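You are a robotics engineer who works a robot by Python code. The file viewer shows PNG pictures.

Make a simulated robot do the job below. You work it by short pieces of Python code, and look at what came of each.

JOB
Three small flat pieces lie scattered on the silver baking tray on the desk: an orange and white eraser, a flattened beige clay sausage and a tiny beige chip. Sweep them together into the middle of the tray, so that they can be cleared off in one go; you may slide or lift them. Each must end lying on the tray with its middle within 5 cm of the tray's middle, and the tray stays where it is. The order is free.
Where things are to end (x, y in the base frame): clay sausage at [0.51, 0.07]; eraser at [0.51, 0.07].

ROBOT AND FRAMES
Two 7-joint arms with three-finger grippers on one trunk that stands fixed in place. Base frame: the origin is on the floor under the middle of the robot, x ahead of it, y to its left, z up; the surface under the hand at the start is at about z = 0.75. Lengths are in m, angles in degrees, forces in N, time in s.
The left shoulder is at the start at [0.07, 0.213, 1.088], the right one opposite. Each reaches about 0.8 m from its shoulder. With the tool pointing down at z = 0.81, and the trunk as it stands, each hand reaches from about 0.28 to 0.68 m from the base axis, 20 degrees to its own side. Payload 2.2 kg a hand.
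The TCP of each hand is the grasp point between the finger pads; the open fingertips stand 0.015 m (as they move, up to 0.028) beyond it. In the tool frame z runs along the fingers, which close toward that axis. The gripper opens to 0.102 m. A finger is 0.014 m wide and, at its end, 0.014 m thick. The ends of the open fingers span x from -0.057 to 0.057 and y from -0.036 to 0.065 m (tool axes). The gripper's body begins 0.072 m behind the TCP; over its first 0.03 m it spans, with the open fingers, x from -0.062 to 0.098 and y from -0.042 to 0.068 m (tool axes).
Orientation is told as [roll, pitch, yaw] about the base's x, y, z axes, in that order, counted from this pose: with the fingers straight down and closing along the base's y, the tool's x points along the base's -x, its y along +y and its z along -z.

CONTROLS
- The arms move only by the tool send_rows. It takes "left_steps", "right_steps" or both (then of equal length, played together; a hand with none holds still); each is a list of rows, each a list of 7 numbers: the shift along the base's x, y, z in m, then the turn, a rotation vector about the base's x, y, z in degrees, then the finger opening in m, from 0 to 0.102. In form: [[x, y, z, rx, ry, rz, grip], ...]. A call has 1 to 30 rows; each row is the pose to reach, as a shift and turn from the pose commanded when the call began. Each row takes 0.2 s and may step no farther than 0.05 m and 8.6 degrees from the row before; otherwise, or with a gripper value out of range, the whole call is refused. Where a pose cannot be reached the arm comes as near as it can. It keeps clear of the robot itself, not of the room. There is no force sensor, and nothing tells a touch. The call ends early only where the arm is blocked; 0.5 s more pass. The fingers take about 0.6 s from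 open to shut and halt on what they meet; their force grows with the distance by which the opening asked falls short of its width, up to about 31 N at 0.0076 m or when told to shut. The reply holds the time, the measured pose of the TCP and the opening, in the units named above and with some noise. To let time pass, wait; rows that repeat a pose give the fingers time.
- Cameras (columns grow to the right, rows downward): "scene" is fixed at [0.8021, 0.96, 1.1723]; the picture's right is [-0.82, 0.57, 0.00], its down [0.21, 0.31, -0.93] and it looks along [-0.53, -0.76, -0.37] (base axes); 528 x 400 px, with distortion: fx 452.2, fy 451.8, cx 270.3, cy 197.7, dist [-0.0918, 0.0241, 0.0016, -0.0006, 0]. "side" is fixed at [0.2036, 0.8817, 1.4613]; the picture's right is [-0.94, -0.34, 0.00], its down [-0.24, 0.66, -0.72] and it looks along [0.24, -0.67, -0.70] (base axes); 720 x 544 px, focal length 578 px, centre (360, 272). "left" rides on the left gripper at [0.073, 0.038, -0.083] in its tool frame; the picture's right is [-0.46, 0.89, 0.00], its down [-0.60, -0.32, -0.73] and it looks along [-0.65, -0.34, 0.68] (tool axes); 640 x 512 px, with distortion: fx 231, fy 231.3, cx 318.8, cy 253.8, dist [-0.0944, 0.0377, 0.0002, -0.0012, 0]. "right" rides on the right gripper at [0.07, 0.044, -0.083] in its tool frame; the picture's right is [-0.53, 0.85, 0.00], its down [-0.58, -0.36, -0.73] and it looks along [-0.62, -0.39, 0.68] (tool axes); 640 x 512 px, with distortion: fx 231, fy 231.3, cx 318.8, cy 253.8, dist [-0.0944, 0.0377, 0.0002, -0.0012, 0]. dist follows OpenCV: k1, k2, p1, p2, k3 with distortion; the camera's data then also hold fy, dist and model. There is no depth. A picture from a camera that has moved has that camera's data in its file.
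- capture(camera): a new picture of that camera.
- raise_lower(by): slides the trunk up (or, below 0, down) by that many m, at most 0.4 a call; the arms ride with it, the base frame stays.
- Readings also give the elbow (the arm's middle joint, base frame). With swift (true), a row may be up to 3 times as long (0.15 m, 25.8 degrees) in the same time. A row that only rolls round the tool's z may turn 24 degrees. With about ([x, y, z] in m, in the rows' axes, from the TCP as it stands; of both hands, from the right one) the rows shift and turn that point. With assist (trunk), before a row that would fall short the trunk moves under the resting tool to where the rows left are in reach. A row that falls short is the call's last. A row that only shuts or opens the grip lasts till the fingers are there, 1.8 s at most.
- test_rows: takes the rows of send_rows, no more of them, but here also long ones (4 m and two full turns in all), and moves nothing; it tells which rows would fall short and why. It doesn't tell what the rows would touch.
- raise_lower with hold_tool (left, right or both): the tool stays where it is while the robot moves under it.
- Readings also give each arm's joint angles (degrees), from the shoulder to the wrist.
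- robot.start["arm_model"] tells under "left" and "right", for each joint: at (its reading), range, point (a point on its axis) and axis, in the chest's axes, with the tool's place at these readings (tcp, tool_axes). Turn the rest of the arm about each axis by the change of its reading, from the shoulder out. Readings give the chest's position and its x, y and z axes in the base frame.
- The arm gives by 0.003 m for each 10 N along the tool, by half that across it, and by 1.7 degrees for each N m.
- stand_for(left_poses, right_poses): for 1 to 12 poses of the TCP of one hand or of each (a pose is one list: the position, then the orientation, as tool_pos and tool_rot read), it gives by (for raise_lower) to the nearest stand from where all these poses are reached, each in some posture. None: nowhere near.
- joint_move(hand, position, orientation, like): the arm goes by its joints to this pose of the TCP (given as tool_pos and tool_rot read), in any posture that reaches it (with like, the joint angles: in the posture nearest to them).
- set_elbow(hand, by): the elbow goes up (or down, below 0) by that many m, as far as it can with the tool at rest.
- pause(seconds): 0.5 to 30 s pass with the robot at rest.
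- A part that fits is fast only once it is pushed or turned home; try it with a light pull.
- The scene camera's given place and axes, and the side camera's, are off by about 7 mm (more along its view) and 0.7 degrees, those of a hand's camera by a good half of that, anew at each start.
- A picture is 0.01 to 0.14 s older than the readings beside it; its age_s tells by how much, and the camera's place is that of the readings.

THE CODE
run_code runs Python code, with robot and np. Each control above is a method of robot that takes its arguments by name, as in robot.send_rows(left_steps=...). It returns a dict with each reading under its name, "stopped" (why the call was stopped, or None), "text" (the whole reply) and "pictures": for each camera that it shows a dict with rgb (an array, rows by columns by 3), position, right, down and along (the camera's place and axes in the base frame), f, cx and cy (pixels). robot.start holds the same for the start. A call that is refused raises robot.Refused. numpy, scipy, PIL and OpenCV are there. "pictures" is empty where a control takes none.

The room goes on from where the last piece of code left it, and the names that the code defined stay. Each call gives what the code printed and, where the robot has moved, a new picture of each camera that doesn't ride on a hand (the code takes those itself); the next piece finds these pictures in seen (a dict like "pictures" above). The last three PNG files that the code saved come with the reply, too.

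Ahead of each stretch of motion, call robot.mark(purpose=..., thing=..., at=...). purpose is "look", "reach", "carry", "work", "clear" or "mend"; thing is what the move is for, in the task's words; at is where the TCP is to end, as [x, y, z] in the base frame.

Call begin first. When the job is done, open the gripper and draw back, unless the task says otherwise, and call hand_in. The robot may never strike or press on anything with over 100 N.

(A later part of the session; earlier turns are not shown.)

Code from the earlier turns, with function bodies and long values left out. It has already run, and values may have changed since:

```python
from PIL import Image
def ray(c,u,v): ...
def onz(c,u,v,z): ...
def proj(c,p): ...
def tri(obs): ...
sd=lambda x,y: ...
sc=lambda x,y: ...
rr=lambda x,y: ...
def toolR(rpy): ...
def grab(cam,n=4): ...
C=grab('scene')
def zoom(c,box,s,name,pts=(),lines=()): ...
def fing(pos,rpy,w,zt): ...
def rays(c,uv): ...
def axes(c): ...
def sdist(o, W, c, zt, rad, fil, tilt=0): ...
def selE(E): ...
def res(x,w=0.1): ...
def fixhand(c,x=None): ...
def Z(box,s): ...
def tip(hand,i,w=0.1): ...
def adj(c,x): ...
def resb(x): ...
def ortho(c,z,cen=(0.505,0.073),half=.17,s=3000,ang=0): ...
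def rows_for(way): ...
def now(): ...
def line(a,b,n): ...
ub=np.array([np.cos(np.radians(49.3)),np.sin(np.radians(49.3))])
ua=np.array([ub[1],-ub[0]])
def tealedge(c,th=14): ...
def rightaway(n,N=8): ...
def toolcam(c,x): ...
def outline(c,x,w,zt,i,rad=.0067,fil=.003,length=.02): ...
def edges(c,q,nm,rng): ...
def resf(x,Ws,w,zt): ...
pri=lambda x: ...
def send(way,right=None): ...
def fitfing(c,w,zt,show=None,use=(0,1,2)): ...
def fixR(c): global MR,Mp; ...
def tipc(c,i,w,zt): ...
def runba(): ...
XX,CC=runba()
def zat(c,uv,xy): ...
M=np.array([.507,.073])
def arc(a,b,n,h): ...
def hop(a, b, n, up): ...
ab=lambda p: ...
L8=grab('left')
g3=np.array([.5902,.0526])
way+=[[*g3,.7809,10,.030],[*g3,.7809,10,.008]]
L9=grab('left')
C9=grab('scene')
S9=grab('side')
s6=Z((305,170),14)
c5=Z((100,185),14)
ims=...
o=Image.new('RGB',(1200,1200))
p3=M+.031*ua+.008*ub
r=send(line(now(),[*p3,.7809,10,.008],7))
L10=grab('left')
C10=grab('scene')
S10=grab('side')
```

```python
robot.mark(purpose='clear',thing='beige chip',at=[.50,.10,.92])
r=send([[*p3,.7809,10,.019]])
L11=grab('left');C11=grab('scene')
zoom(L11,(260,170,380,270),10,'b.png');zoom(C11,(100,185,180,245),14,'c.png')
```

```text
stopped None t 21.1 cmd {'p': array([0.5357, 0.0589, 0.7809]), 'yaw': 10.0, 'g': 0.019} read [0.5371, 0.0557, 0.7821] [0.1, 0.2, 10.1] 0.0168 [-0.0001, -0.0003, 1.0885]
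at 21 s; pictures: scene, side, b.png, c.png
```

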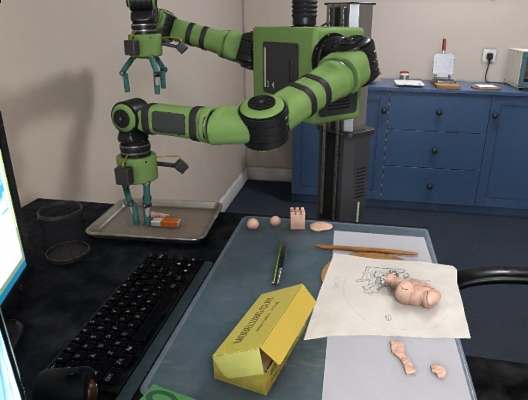

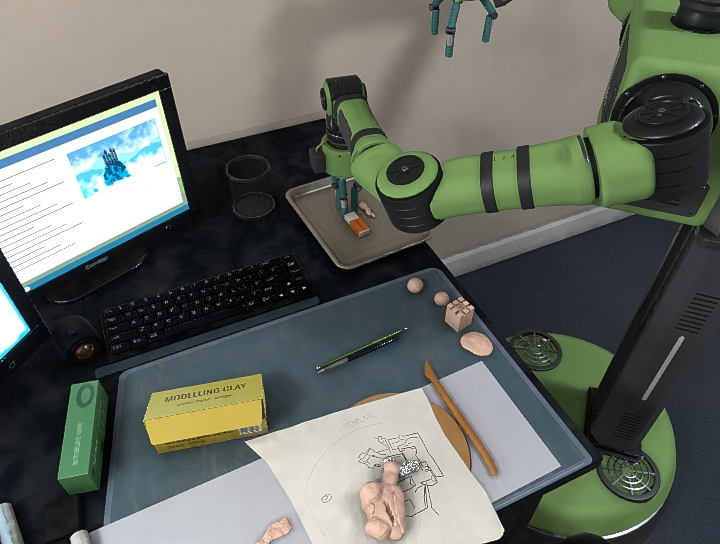

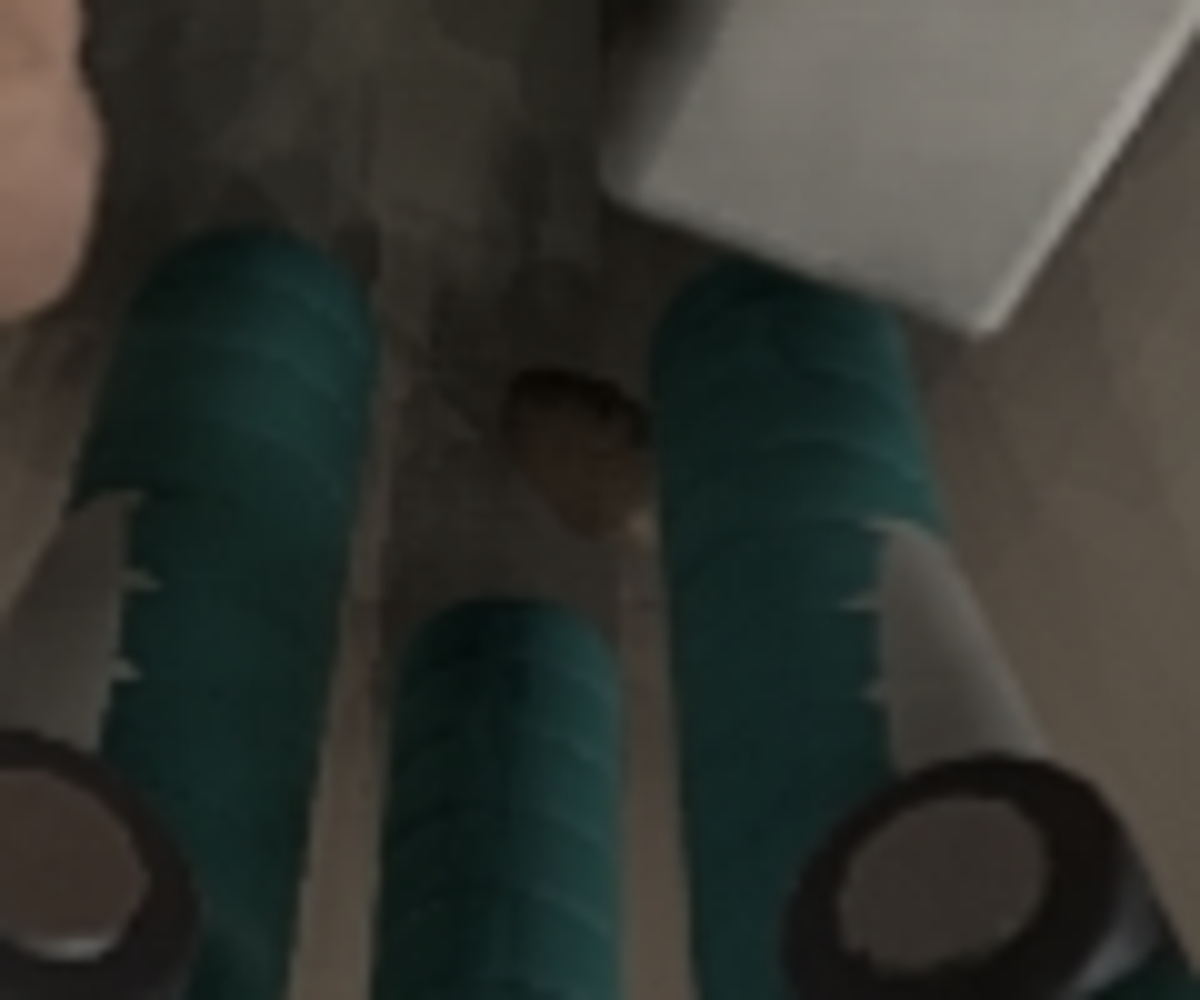

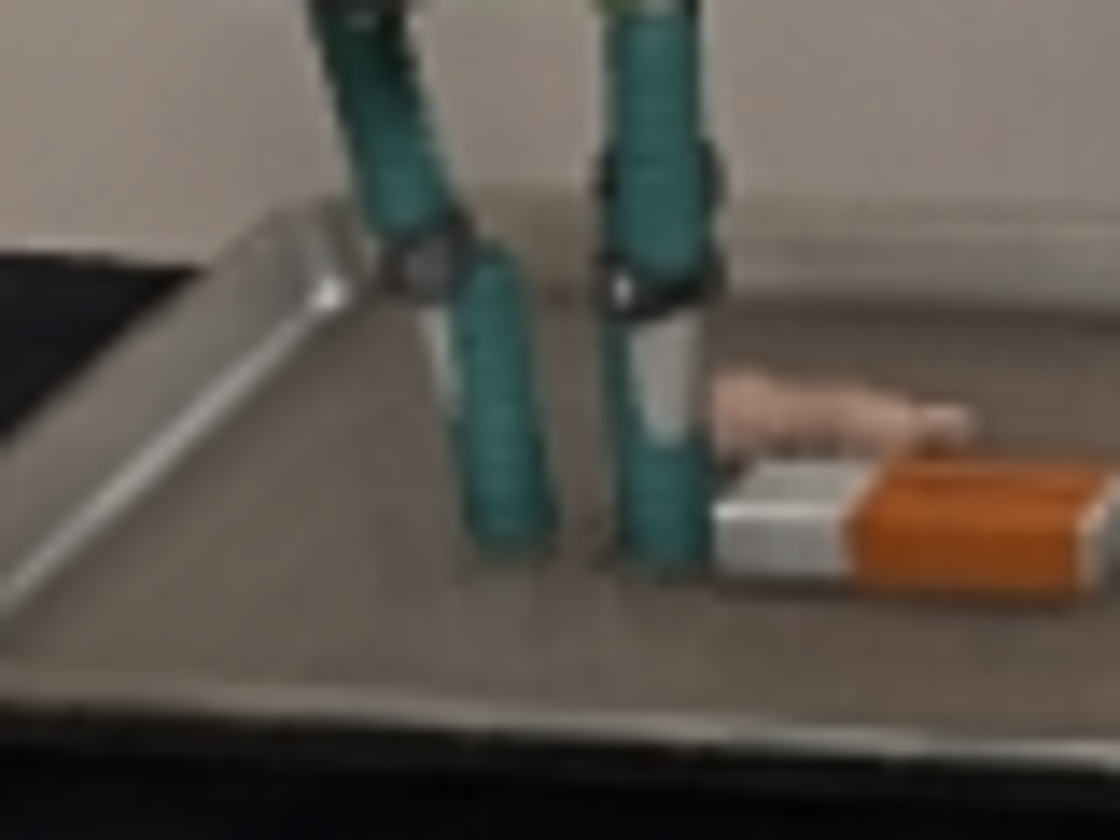

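```python
a=now();end=np.array([.50,.10,.92])
way=[]
for z,s,g_ in [(.788,0,.019),(.805,0,.019),(.832,.08,.035),(.862,.3,.06),(.890,.6,.085),(.911,.87,.1),(.92,1,.1)]:
    way.append([*(p3+(end[:2]-p3)*s),z,10,g_])
r=send(way)
L12=grab('left');C12=grab('scene');S12=grab('side');R12=grab('right')
zoom(L12,(200,60,440,260),5,'b.png');zoom(C12,(100,185,200,245),12,'c.png')
ortho(fixhand(L12),.755,cen=(.507,.073),half=.16,s=3500).save('a.png')
```

```text
stopped None t 23.1 cmd {'p': array([0.5 , 0.1 , 0.92]), 'yaw': 10.0, 'g': 0.1} read [0.4991, 0.0989, 0.9199] [-0.1, -0.2, 10.1] 0.0979 [0.0003, -0.0005, 1.0933]
at 23 s; pictures: scene, side, b.png, c.png, a.png
```

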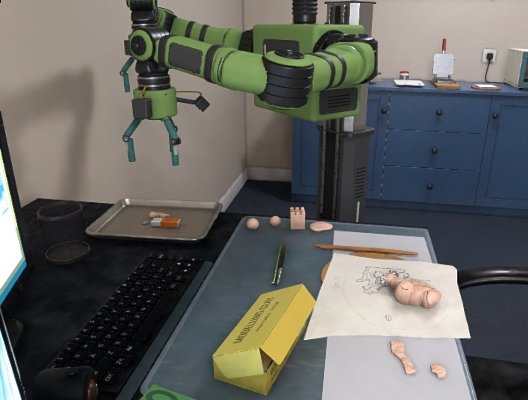

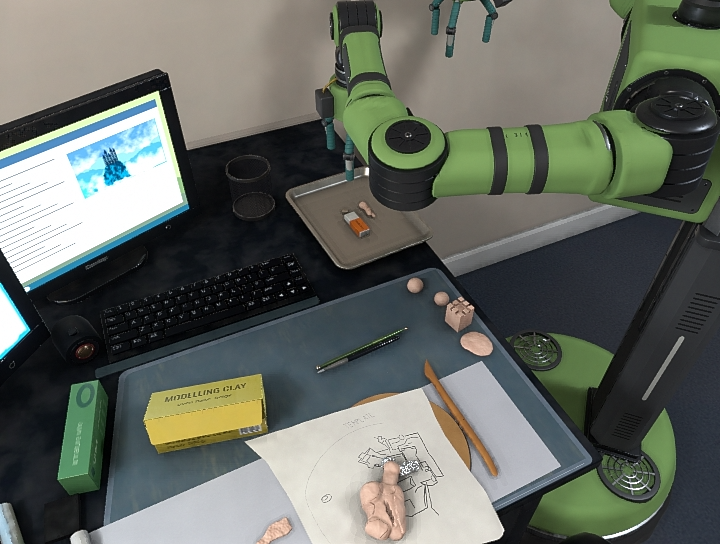

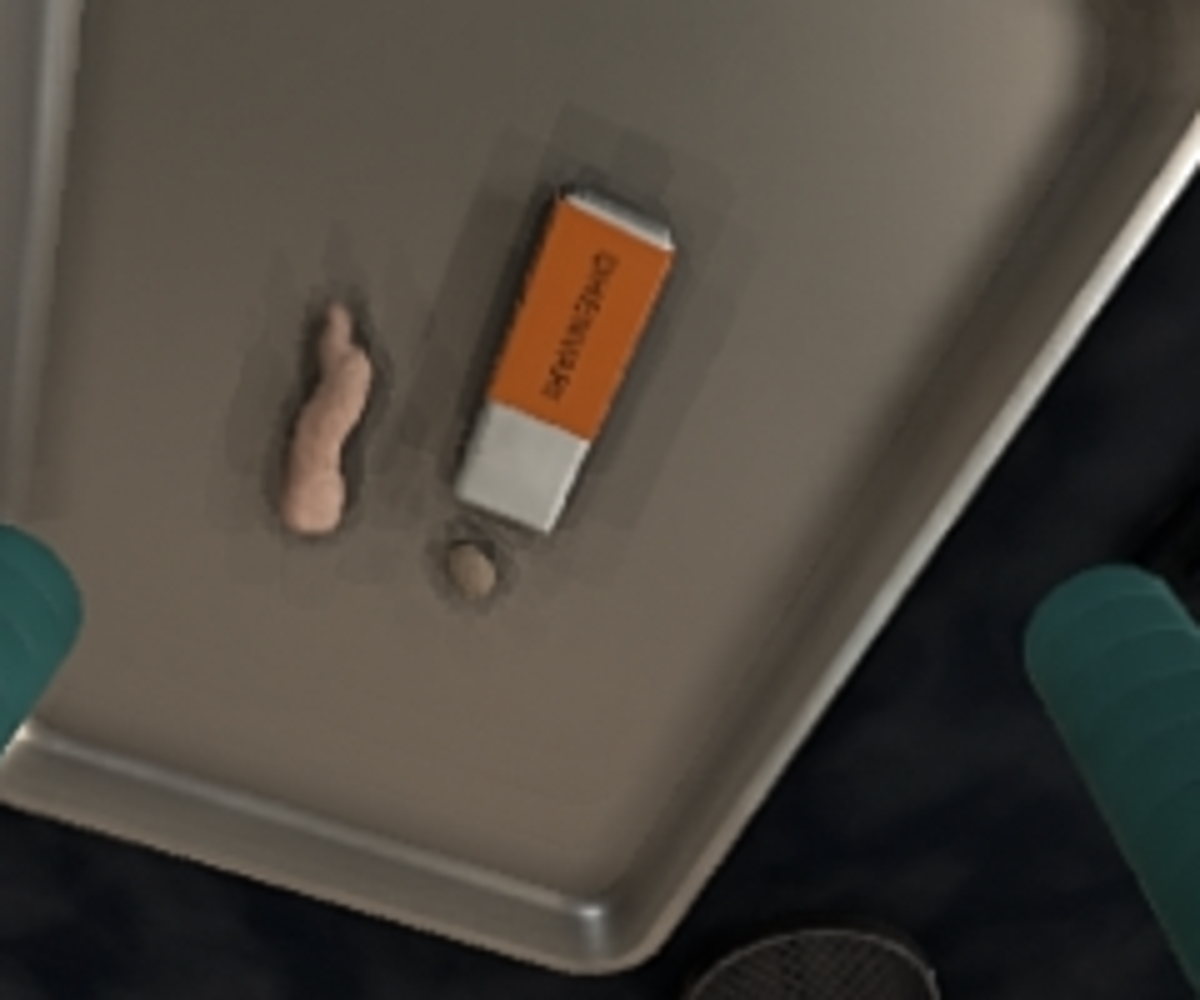

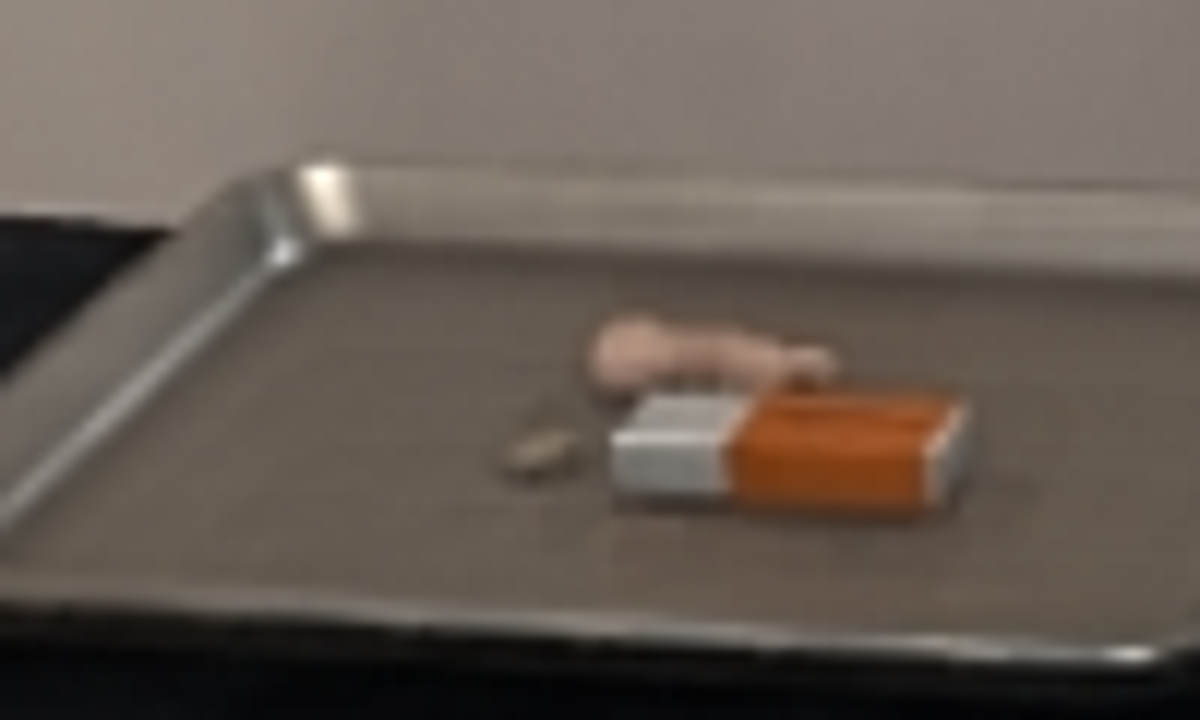

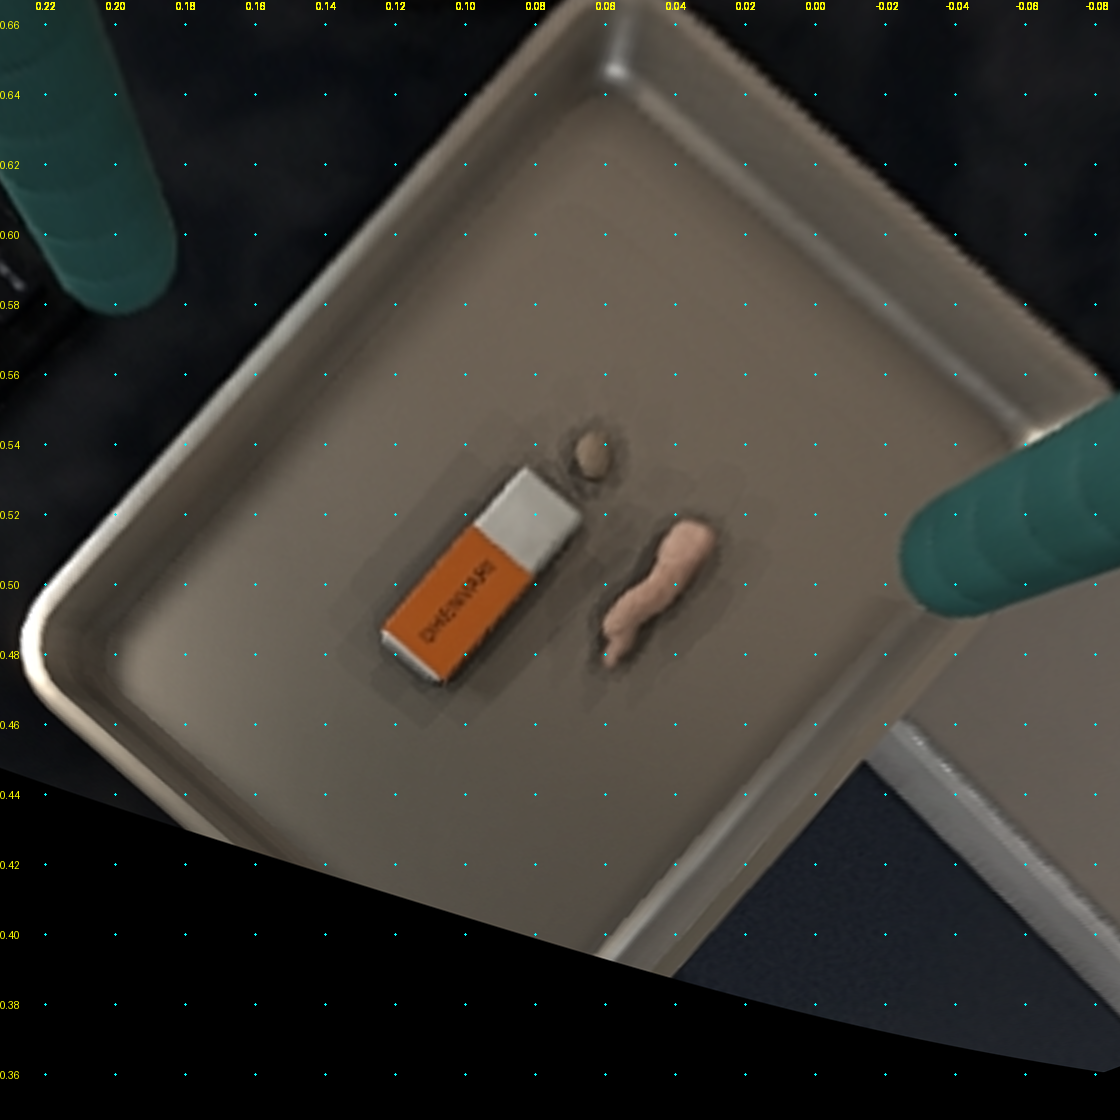

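```python
l3=Z((200,60),5);c6=Z((100,185),12);Lf=fixhand(L12)
fin={'eraser':np.mean([onz(Lf,*l3(*q),.7636) for q in [(563,195),(675,247),(550,533),(456,493)]],0),
'sausage':np.mean([onz(Lf,*l3(*q),.757) for q in [(338,305),(312,535)]],0),
'chip':tri([(Lf,*l3(472,568)),(CC['C'],*c6(538,452))])[0]}
for k,p in fin.items(): print(k,p,'to (0.51,0.07): %.3f'%np.linalg.norm(p[:2]-[.51,.07]),'to measured middle: %.3f'%np.linalg.norm(p[:2]-M))
d=np.abs(C12['rgb'].astype(int)-C['rgb']).clip(0,85).astype(np.uint8)*3
Image.fromarray(d).resize((1056,800)).save('a.png')
o=Image.new('RGB',(1360,1120));o.paste(zoom(C,(70,185,240,255),8,None),(0,0));o.paste(zoom(C12,(70,185,240,255),8,None),(0,560));o.save('b.png')
```

```text
eraser [0.5002 0.0966 0.7636] to (0.51,0.07): 0.028 to measured middle: 0.025
sausage [0.4969 0.047  0.757 ] to (0.51,0.07): 0.026 to measured middle: 0.028
chip [0.5366 0.0638 0.7545] to (0.51,0.07): 0.027 to measured middle: 0.031
at 23 s; pictures: a.png, b.png
```

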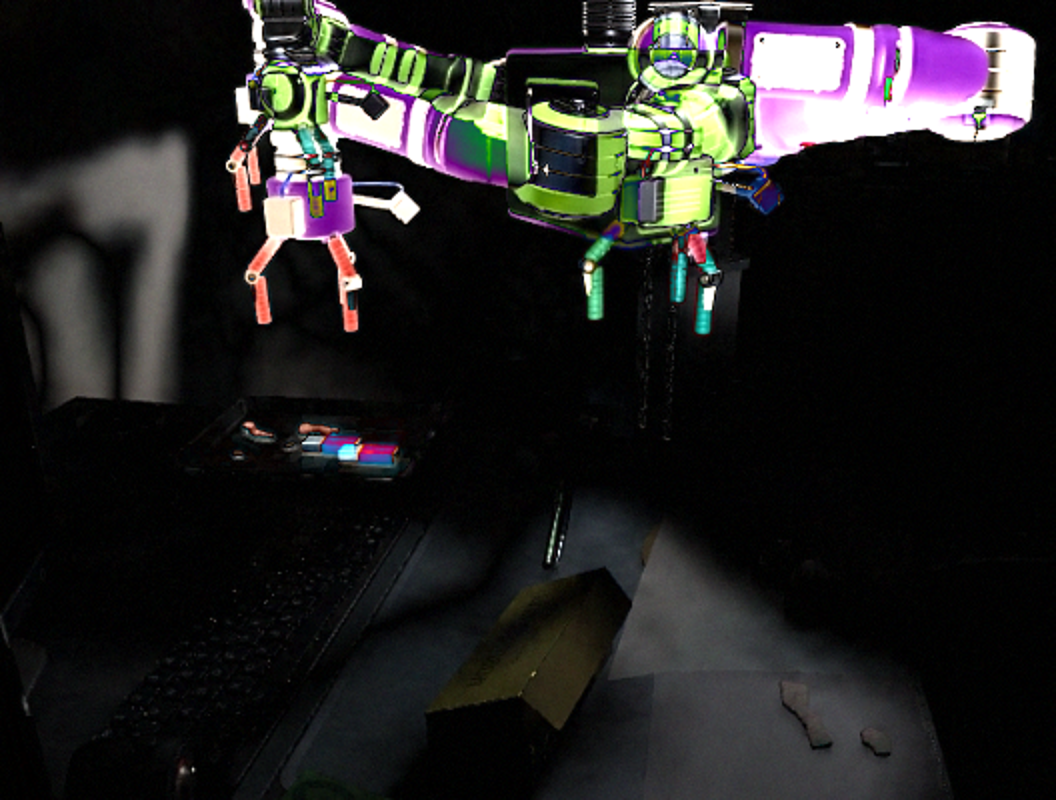

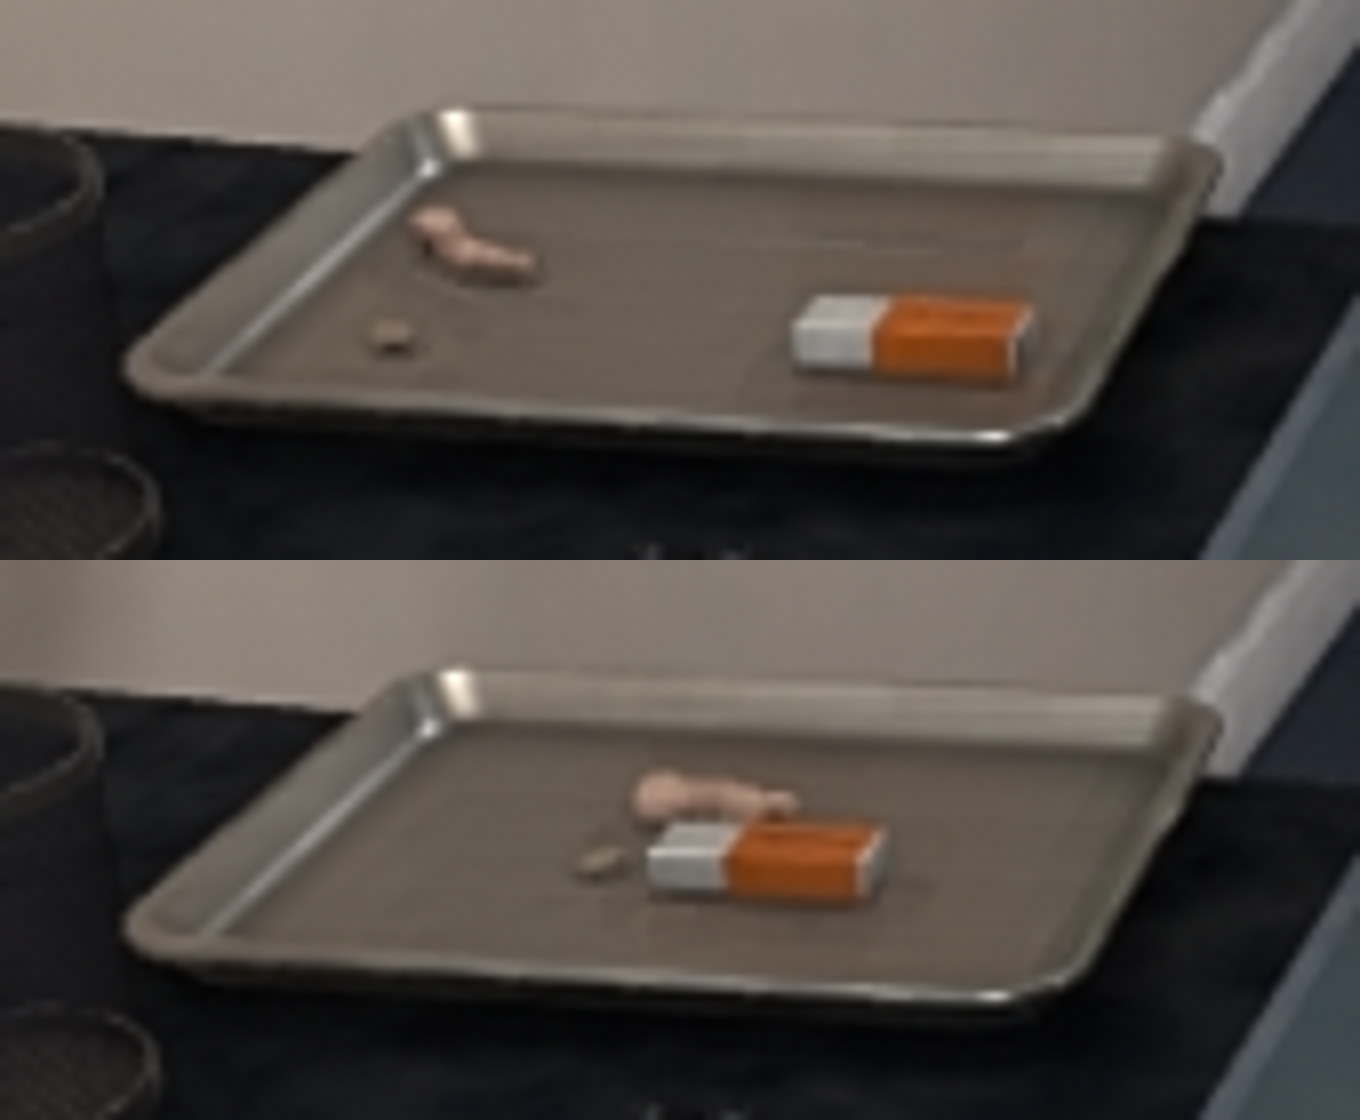

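Request:
hand_in()

```text
Handed in.
```

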